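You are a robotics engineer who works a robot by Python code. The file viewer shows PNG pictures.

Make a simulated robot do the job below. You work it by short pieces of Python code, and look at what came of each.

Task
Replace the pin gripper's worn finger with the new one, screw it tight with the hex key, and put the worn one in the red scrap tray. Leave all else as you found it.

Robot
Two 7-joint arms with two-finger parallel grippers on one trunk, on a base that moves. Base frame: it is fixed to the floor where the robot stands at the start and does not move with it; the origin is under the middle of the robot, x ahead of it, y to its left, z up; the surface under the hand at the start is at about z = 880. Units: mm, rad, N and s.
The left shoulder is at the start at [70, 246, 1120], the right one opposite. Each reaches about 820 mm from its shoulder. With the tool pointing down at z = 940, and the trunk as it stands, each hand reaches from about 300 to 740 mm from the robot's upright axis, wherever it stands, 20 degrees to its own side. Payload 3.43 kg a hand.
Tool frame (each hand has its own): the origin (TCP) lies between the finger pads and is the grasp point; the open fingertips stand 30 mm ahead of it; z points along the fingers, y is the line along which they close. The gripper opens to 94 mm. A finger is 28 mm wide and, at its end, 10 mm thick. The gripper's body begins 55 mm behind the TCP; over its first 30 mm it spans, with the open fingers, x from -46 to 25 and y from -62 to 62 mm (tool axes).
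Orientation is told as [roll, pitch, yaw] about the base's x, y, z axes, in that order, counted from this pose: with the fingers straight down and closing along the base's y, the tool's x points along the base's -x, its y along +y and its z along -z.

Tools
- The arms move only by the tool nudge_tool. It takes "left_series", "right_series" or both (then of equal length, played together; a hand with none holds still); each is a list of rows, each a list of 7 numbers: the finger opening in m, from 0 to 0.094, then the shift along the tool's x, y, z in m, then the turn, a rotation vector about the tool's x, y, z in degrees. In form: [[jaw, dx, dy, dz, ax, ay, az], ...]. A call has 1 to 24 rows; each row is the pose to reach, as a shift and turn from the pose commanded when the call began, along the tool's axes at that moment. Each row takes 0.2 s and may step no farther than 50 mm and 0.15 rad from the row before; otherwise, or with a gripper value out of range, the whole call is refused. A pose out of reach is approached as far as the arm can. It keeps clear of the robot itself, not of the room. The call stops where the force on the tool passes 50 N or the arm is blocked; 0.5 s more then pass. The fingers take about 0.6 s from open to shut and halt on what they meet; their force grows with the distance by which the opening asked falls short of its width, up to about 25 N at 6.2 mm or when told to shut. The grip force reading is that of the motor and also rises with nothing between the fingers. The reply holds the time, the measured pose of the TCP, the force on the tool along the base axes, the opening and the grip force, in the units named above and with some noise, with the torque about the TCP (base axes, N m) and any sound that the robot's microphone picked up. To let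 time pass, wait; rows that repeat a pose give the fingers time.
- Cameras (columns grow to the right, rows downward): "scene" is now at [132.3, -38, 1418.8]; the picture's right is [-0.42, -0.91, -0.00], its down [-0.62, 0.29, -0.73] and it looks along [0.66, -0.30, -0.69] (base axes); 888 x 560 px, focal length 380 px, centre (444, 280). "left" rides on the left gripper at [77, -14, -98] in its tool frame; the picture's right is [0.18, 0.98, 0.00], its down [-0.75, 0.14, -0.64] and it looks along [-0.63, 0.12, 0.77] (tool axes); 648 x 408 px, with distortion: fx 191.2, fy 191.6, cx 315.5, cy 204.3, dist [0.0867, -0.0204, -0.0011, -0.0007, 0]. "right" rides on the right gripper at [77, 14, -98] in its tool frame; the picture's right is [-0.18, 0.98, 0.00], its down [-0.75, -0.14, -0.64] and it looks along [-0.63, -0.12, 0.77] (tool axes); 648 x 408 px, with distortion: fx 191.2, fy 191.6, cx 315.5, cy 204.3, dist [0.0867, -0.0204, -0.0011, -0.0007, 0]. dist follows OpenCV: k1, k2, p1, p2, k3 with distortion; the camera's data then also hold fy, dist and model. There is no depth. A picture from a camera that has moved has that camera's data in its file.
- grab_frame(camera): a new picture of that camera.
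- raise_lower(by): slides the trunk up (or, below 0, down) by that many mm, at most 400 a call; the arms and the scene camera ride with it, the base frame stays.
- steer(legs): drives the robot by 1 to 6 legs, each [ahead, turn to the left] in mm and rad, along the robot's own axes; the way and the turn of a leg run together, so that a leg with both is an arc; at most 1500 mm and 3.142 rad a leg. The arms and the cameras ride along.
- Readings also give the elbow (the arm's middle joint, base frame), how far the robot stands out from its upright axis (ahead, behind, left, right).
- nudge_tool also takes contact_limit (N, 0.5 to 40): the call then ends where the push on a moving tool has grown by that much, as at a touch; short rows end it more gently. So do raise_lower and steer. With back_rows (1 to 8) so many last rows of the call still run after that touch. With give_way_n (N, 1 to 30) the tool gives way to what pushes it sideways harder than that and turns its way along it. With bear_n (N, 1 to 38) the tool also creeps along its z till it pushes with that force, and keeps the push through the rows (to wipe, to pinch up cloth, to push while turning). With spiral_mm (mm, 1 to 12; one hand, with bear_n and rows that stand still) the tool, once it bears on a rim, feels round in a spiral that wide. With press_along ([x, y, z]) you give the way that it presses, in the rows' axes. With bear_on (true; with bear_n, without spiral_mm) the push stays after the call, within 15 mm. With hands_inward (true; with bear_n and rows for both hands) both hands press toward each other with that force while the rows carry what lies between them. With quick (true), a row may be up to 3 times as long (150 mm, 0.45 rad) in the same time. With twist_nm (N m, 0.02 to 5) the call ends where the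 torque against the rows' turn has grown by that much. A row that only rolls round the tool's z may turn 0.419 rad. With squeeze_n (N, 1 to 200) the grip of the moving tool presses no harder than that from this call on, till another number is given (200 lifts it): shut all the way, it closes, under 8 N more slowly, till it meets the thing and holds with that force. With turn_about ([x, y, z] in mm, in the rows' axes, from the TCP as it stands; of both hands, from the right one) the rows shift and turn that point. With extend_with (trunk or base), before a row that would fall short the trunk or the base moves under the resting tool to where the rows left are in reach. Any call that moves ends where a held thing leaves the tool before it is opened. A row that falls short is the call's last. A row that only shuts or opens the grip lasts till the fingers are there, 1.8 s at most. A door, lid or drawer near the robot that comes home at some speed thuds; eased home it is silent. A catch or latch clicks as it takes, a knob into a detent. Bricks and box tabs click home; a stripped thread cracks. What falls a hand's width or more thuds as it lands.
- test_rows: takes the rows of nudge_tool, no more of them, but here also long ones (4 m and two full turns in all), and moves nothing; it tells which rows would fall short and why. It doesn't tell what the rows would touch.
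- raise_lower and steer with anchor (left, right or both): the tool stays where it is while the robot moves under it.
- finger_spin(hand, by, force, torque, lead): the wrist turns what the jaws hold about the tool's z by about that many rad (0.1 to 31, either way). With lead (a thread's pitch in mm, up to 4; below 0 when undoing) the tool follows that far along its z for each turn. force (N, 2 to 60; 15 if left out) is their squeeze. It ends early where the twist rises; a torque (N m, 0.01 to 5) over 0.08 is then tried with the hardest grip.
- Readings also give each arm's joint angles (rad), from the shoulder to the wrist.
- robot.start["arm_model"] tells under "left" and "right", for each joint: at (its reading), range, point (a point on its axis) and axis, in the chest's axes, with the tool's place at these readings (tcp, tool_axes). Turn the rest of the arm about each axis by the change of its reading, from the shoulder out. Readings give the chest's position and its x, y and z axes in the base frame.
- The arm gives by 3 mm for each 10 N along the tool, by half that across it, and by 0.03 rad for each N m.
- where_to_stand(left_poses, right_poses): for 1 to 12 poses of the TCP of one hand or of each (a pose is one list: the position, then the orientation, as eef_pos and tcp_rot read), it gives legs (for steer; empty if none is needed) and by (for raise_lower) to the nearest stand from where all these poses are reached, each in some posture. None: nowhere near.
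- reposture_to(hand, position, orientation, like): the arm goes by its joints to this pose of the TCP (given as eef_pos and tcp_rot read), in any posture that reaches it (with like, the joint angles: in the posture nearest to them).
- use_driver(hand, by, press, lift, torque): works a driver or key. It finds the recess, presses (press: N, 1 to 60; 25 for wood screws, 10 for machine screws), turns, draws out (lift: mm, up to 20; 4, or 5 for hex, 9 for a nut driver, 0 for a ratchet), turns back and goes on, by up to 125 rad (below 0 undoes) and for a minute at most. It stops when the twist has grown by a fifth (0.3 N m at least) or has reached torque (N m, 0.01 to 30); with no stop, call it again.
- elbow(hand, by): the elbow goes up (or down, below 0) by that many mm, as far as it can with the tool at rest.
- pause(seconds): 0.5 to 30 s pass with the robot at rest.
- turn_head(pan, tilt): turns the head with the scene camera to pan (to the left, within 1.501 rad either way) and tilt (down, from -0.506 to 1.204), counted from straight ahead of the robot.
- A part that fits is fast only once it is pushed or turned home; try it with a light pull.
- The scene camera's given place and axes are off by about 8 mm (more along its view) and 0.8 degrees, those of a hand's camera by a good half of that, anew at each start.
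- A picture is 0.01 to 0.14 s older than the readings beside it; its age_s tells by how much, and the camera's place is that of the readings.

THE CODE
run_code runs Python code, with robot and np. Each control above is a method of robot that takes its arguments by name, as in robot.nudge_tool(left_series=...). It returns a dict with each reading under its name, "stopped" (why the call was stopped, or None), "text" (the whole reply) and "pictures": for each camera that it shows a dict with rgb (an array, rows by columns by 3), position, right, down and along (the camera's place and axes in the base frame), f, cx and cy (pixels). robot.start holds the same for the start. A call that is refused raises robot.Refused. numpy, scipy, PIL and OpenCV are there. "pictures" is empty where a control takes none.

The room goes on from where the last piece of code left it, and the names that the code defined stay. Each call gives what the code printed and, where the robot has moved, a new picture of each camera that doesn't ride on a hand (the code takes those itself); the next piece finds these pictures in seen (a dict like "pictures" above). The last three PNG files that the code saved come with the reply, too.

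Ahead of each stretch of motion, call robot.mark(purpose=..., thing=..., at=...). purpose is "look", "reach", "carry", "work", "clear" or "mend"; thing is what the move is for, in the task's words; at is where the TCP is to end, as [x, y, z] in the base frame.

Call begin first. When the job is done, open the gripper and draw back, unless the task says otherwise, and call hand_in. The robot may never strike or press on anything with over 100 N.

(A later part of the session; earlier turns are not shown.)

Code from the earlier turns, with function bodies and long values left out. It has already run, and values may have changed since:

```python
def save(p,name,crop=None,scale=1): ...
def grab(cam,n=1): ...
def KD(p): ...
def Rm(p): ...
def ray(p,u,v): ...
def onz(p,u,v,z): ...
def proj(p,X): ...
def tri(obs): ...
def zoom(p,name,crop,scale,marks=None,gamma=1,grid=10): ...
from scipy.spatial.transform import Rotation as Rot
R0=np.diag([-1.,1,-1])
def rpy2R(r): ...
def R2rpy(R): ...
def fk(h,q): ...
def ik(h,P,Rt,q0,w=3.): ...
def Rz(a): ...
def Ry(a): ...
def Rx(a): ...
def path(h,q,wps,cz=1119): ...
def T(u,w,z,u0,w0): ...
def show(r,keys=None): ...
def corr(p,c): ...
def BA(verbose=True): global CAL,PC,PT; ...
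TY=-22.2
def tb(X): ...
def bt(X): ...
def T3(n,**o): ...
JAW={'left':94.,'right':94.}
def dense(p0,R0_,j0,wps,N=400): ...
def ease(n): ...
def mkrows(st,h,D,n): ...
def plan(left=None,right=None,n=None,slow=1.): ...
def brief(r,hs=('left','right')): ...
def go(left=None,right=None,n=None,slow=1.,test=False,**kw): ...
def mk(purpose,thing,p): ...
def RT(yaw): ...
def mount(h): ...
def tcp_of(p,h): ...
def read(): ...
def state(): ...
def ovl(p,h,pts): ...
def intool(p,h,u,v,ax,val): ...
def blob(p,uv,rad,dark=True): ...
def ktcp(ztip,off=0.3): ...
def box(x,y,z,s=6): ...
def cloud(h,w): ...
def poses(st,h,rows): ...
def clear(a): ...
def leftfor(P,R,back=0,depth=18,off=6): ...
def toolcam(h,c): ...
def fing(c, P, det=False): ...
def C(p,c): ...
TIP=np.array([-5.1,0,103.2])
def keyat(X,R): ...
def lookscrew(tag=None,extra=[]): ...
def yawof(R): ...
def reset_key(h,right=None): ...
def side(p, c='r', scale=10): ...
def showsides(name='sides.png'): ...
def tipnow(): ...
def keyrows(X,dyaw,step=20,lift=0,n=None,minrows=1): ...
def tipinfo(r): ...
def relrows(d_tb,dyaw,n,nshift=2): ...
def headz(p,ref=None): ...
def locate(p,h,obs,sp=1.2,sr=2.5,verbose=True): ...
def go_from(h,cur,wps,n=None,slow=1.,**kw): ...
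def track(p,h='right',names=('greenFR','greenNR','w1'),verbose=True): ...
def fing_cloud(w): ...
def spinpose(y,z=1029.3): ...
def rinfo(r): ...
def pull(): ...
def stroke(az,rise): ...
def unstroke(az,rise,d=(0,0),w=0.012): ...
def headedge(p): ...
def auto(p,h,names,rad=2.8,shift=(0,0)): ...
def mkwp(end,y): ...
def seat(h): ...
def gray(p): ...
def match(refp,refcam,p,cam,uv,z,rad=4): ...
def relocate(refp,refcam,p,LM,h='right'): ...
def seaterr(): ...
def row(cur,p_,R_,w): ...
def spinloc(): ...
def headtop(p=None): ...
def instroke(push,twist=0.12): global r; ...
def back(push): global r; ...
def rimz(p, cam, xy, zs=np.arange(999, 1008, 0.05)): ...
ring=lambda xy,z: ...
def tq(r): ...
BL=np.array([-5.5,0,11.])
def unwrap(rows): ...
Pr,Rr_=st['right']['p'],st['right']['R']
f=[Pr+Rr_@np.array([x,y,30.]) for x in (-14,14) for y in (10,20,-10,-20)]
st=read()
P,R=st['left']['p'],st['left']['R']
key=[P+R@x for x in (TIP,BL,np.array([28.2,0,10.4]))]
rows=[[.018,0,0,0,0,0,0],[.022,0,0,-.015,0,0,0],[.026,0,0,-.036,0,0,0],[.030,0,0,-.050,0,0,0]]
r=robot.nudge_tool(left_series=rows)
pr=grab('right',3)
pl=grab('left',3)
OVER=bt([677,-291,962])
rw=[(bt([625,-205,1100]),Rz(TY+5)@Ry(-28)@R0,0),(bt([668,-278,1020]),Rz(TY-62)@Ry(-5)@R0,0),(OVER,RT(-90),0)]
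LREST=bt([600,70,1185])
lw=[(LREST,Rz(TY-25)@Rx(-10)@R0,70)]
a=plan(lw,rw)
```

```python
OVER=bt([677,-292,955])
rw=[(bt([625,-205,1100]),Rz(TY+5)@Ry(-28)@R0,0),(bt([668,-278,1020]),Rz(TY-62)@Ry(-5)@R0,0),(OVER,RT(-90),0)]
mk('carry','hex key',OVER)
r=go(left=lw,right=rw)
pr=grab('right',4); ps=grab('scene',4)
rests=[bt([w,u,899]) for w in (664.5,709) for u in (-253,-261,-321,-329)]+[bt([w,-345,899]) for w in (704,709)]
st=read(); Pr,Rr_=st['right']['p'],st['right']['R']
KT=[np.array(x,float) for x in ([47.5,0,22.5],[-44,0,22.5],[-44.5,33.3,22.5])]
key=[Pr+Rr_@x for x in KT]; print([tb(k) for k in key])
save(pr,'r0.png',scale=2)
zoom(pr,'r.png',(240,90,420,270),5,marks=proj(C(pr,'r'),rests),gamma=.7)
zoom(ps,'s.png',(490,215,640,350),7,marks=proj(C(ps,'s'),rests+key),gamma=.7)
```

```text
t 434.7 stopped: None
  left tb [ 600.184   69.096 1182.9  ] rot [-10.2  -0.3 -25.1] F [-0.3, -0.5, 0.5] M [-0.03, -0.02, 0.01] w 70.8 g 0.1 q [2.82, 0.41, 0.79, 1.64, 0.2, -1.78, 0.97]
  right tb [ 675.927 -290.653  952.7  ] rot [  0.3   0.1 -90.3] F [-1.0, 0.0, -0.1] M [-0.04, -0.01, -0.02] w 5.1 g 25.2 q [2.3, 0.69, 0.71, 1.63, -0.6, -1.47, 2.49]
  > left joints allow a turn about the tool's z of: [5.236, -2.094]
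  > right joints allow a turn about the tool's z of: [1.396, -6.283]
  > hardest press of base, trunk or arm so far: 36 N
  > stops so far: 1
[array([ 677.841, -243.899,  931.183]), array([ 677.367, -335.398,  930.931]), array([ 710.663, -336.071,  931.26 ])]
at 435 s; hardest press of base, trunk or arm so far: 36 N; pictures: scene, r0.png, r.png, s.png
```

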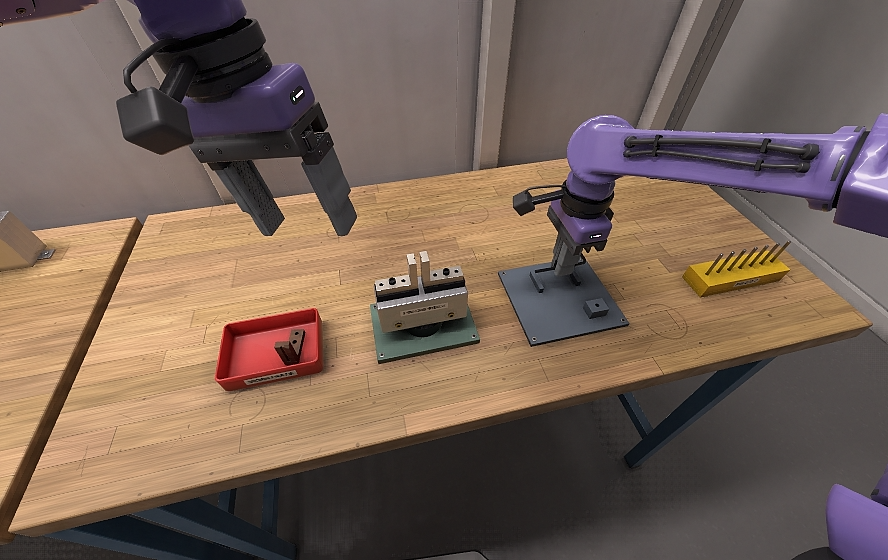

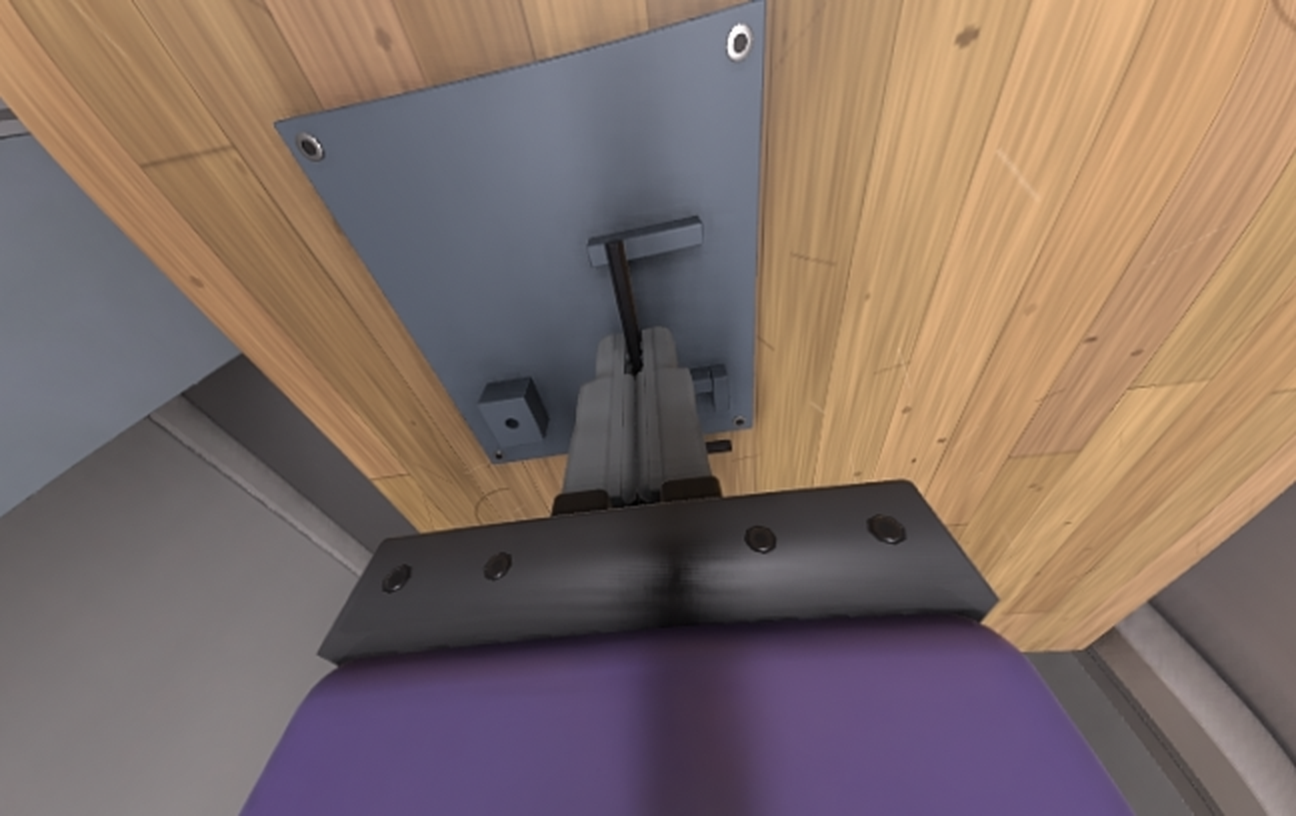

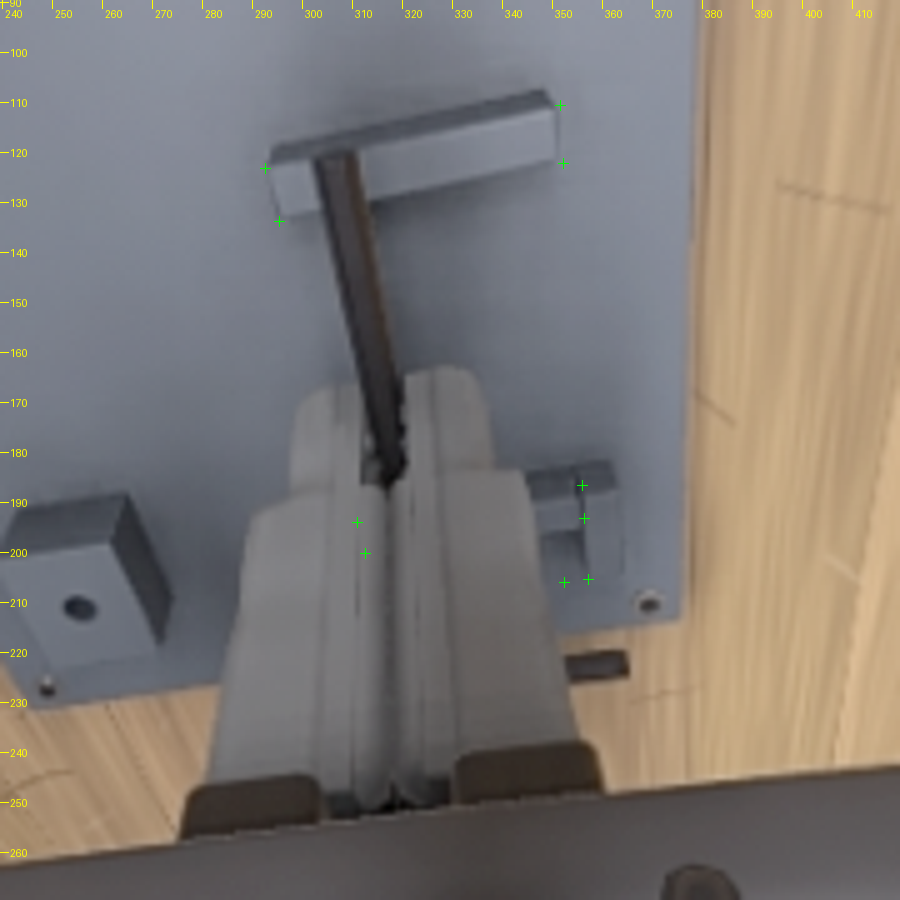

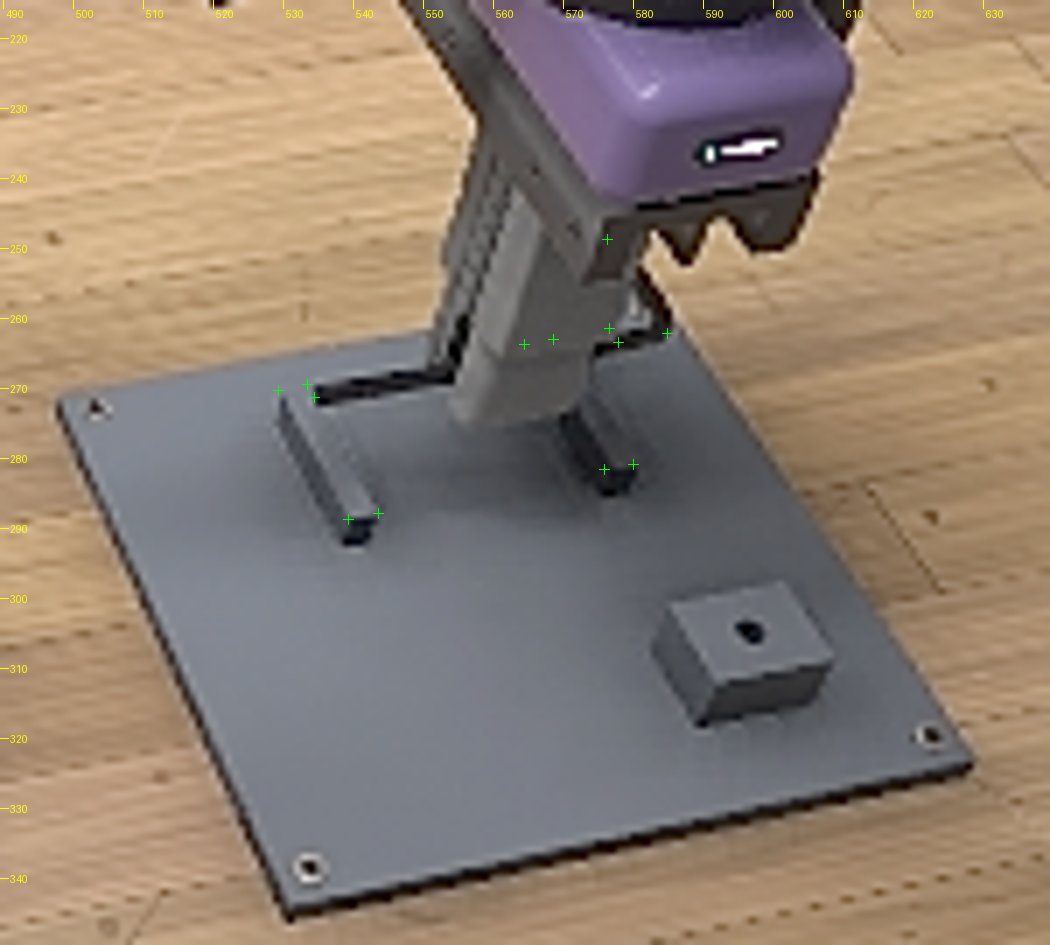

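```python
zoom(pr,'r.png',(335,170,385,230),16,gamma=1.2,grid=5)
q=C(pr,'r')
for uv in [(293.5,122.5),(350.3,111),(351,121.3),(295.8,133),(356,188),(363,187.2),(364.5,205),(357.3,206),(345,196.5),(355.5,195.5)]:
    print(uv,tb(onz(q,*uv,899)))
s0=robot.start['pictures']['scene']
pts=[bt(x) for x in ([654.5,-240.4,891],[669.3,-330.4,904],[702.7,-325,903])]
uv=proj(s0,pts); print(uv)
c=uv.mean(0).astype(int)
zoom(s0,'s0.png',(c[0]-45,c[1]-35,c[0]+45,c[1]+40),11,marks=uv,gamma=.8)
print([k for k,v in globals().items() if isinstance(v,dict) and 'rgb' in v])
```

```text
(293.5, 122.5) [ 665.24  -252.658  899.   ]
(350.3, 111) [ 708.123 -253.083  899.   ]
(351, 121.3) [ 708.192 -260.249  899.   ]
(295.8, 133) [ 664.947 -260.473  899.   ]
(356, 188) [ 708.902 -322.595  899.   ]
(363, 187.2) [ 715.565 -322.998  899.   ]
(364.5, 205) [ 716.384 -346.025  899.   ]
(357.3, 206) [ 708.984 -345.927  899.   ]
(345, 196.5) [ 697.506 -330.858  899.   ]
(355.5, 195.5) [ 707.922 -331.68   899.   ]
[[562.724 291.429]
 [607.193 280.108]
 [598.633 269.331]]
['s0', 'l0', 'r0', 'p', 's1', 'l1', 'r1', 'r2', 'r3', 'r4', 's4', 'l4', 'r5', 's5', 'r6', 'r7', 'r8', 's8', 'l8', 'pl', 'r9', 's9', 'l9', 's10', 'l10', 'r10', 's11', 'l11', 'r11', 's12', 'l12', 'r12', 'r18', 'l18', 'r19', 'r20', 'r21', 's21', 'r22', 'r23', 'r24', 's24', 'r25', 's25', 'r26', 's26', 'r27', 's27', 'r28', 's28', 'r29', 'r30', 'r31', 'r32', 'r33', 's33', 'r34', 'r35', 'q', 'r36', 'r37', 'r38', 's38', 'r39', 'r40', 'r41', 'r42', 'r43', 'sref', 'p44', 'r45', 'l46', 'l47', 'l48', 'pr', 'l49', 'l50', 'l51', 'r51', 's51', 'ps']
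at 435 s; hardest press of base, trunk or arm so far: 36 N; pictures: r.png, s0.png
```

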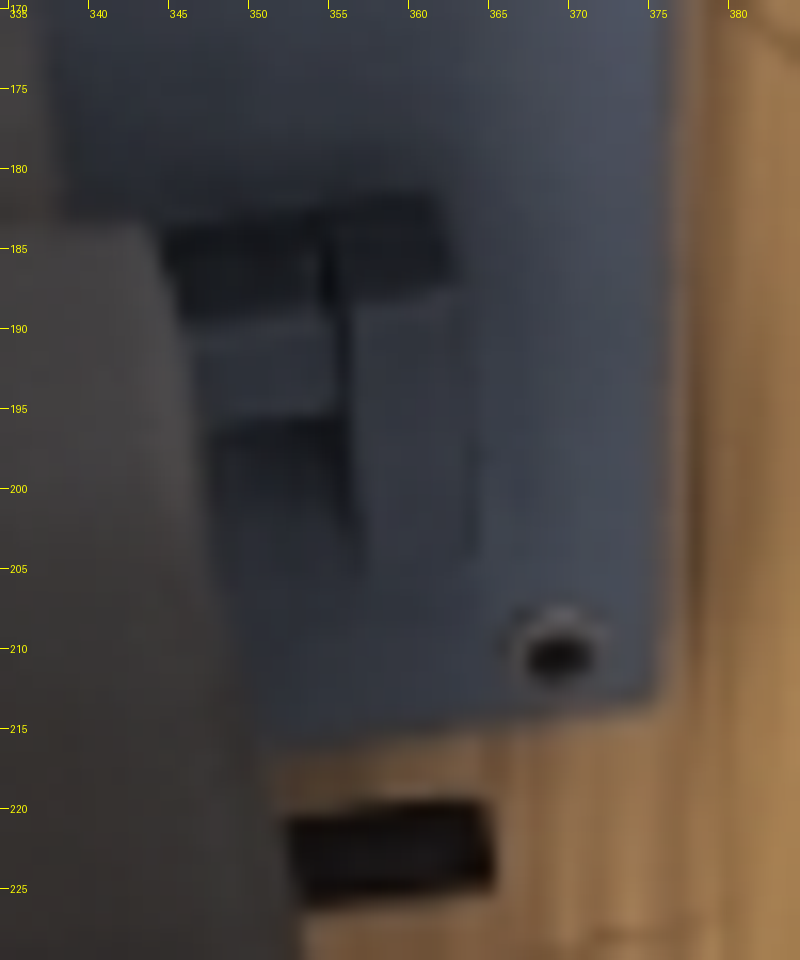

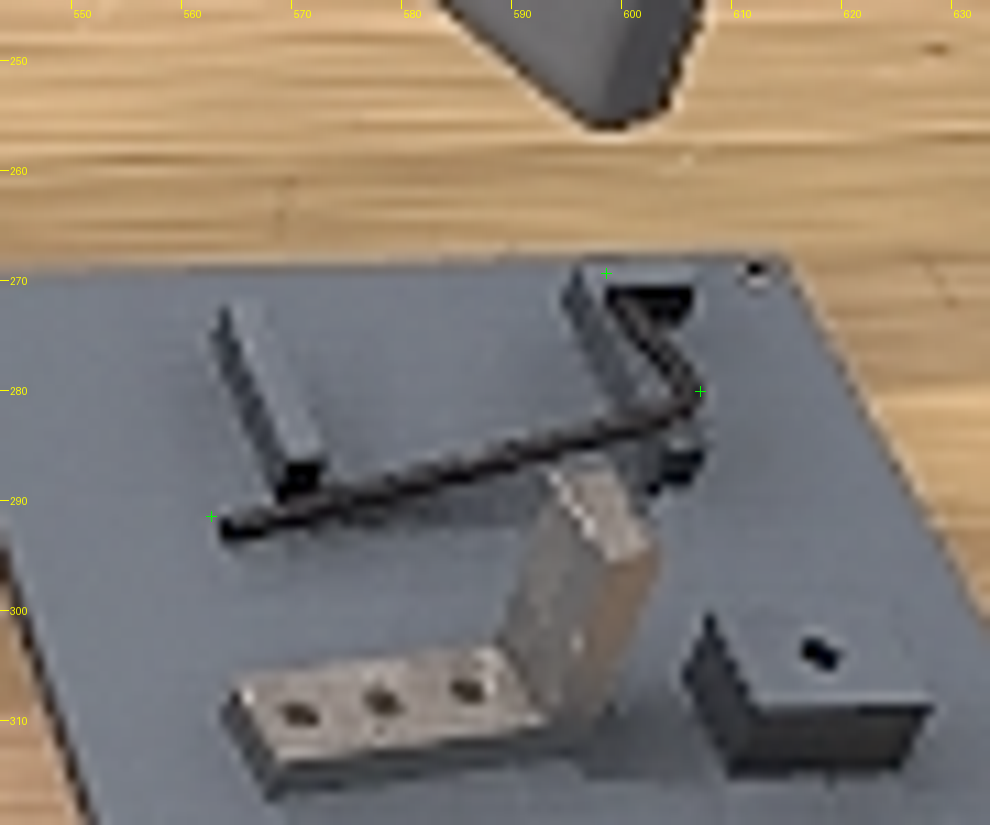

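```python
st=read(); Pr,Rr_=st['right']['p'],st['right']['R']; print(tb(Pr))
tgt=np.array([679,-292.5,924.]); Rt=RT(-85)
mk('carry','hex key',bt(tgt))
z0=tb(Pr)[2]; rows=[]
for z,f in [(z0-6,.3),(z0-13,.65),(z0-20,.9),(928.5,1),(926.5,1),(925.3,1),(924.3,1),(923.4,1),(922.5,1),(921.6,1),(920.7,1)]:
    p=tb(Pr)*(1-f)+tgt*f; p[2]=z
    rv=np.degrees(Rot.from_matrix(Rr_.T@Rt).as_rotvec())*f
    rows.append([0.,*map(float,Rr_.T@(bt(p)-Pr)/1000),*map(float,rv)])
r=robot.nudge_tool(right_series=rows,contact_limit=2.5); brief(r,['right'])
pr=grab('right',4); ps=grab('scene',4)
st=read(); Pr,Rr_=st['right']['p'],st['right']['R']
key=[Pr+Rr_@x for x in KT]; print([tb(k) for k in key])
zoom(pr,'r.png',(240,90,420,270),5,gamma=.7)
zoom(ps,'s.png',(490,215,640,350),7,gamma=.7)
```

```text
[ 677.371 -291.459  953.551]
t 437.3 stopped: stopped in row 9 (right hand): the force on the tool changed by as much as was asked; the commanded pose now lies on the row's line, as far along as the tool got
  right tb [ 677.55  -291.719  924.4  ] rot [ -0.5  -0.1 -85. ] F [-0.5, 0.2, 1.5] M [0.0, -0.01, 0.03] w 5.1 g 24.9 q [2.21, 0.7, 0.74, 1.62, -0.67, -1.43, 2.4]
  > right joints allow a turn about the tool's z of: [1.571, -5.76]
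  > hardest press of base, trunk or arm so far: 36 N
  > stops so far: 1
  > stopped in row 9 (right hand): the force on the tool changed by as much as was asked; the commanded pose now lies on the row's line, as far along as the tool got
[array([ 674.839, -246.087,  902.665]), array([ 682.79 , -337.241,  902.635]), array([ 716.007, -334.845,  902.465])]
at 437 s; hardest press of base, trunk or arm so far: 36 N; pictures: scene, r.png, s.png
```

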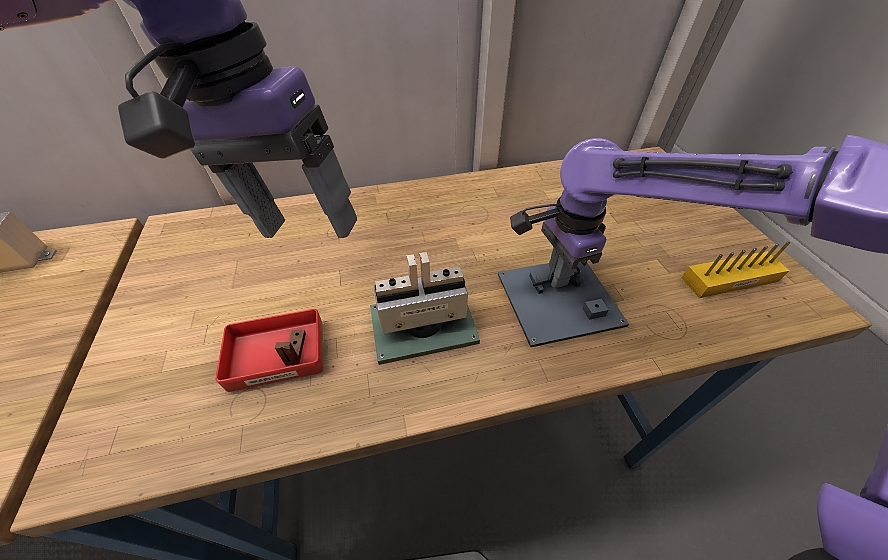

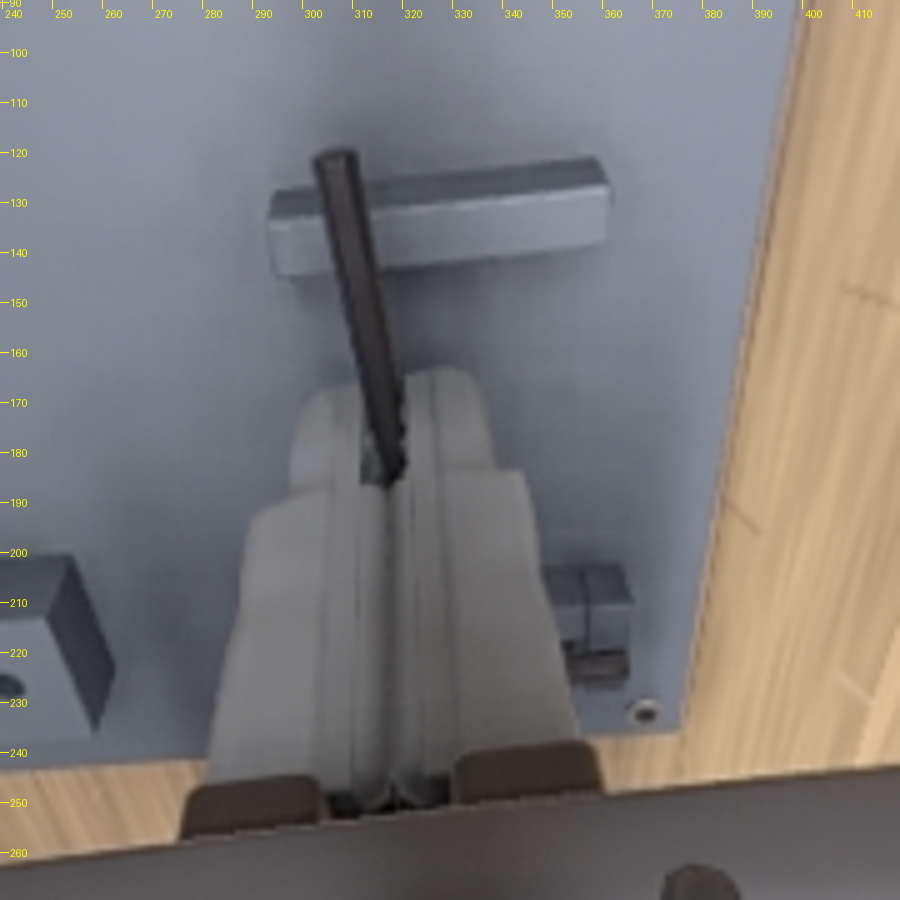

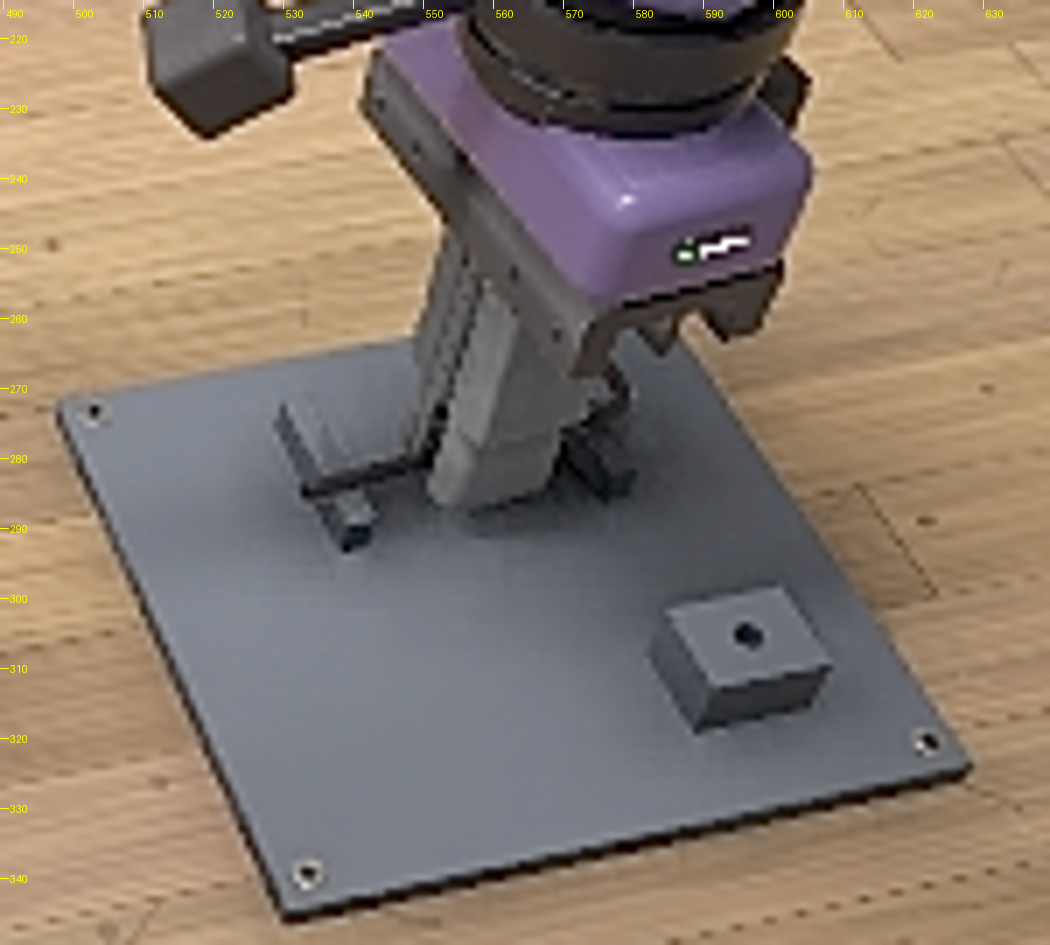

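```python
RREST=bt([600,-340,1100])
mk('clear','hex key',RREST)
st=read()
D=dense(st['right']['p'],st['right']['R'],18,[(st['right']['p']+np.array([0,0,30.]),st['right']['R'],26),(bt([662,-300,1020]),RT(-75),50),(RREST,RT(-45),70)])
rows=[[.018,0,0,0,0,0,0]]+mkrows(st,'right',D,10)
print(robot.test_rows(right_series=rows)['text'])
r=robot.nudge_tool(right_series=rows); JAW['right']=70; brief(r)
pr=grab('right',4); ps=grab('scene',4); pl=grab('left',4)
zoom(ps,'s.png',(200,220,650,410),3,gamma=.8,grid=0)
zoom(ps,'s2.png',(365,240,490,370),8,gamma=.8,grid=0)
save(pr,'r.png',scale=2)
```

```text
every row is in reach
t 440.2 stopped: None
  left tb [ 600.424   69.302 1182.8  ] rot [-10.2  -0.2 -25.2] F [0.2, 0.1, 0.5] M [0.0, 0.04, 0.0] w 70.8 g 0.0 q [2.82, 0.42, 0.78, 1.65, 0.19, -1.78, 0.96]
  right tb [ 598.816 -340.159 1099.   ] rot [  0.2   0.1 -44.8] F [-0.3, -0.3, 0.4] M [0.01, 0.01, -0.01] w 72.6 g 0.0 q [2.6, 0.98, 0.84, 1.75, -0.36, -2.04, 1.94]
  > right joints allow a turn about the tool's z of: [1.571, -5.585]
  > hardest press of base, trunk or arm so far: 36 N
  > stops so far: 1
at 440 s; hardest press of base, trunk or arm so far: 36 N; pictures: scene, s.png, s2.png, r.png
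```

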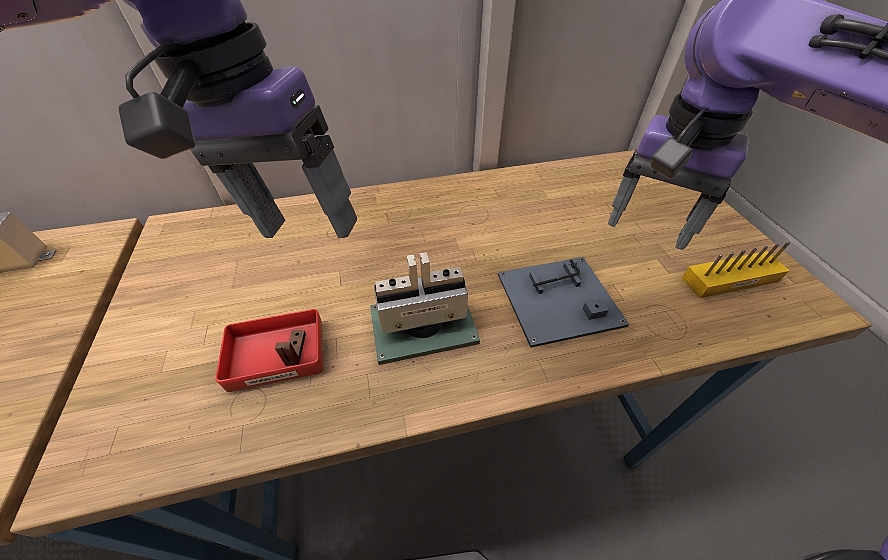

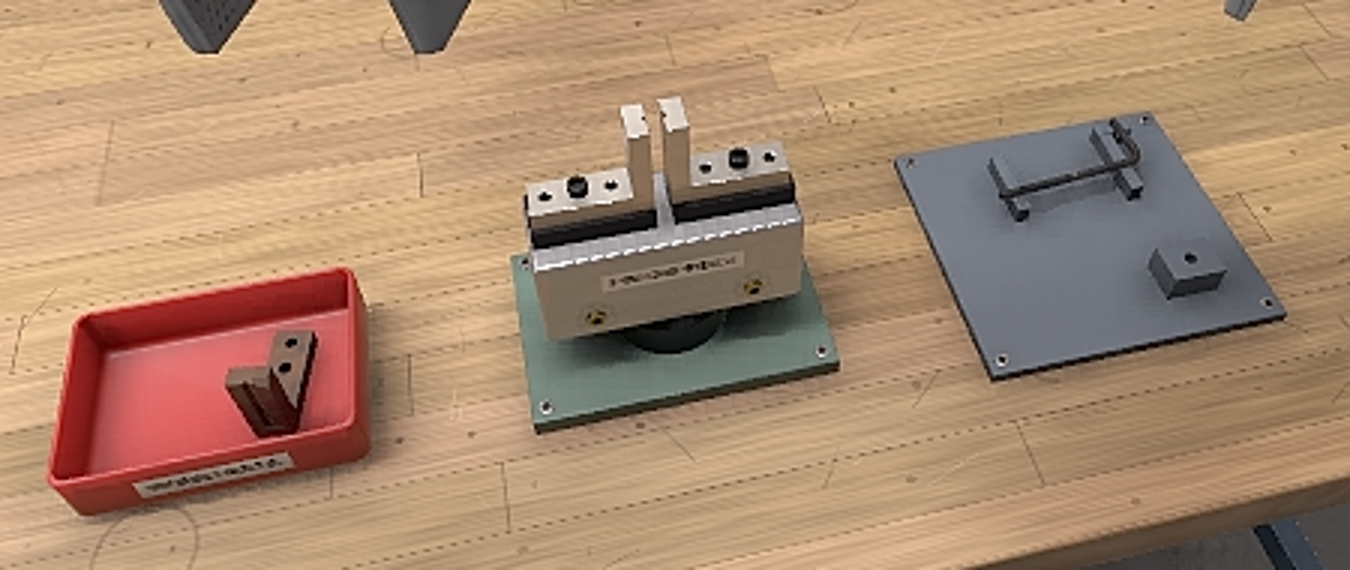

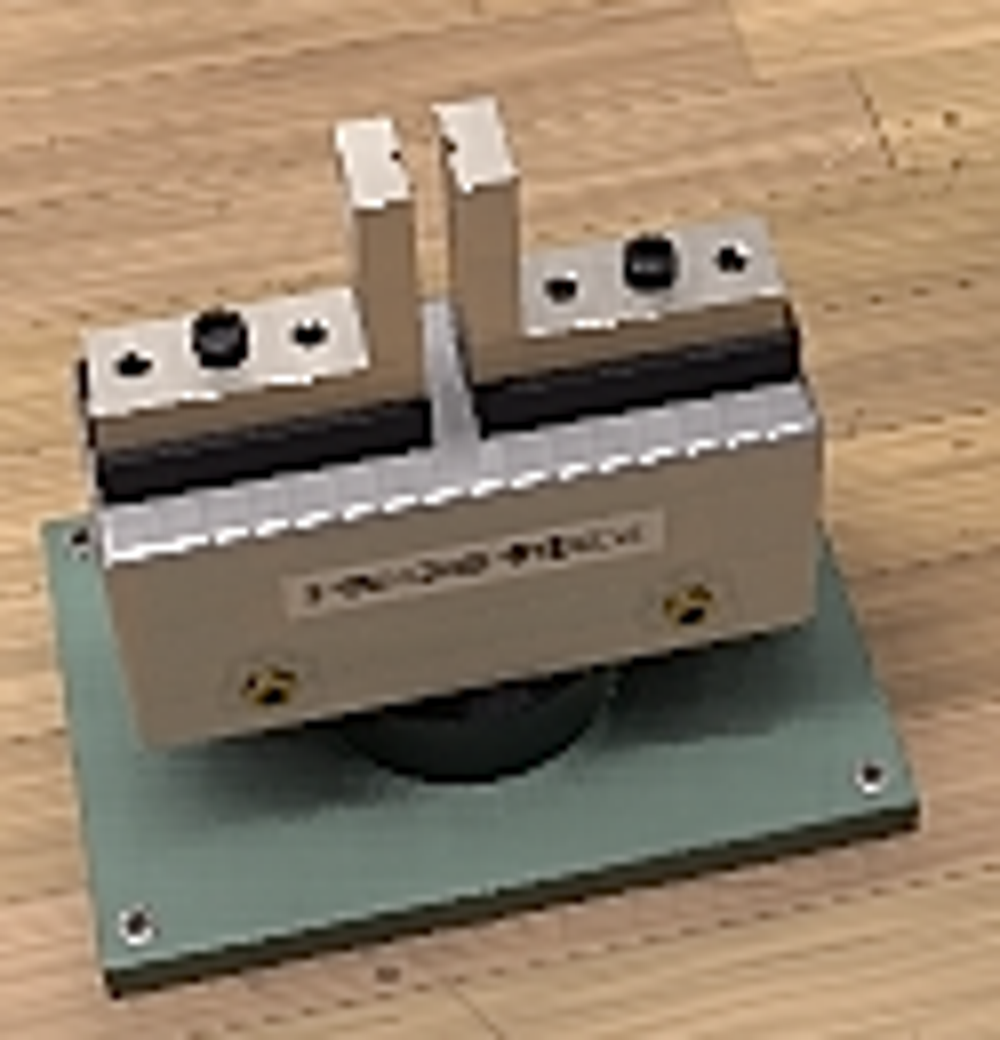

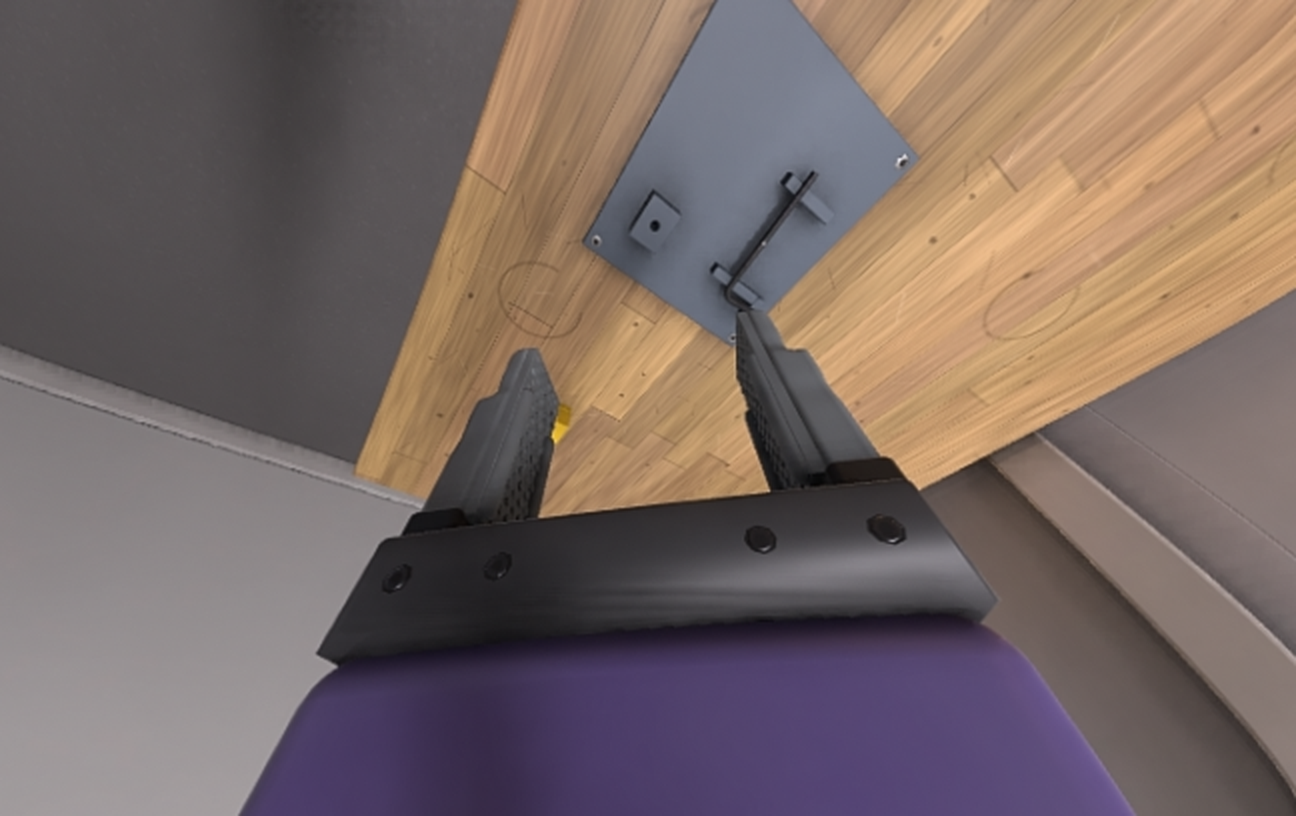

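Request:
hand_in()

```text
Handed in.
```

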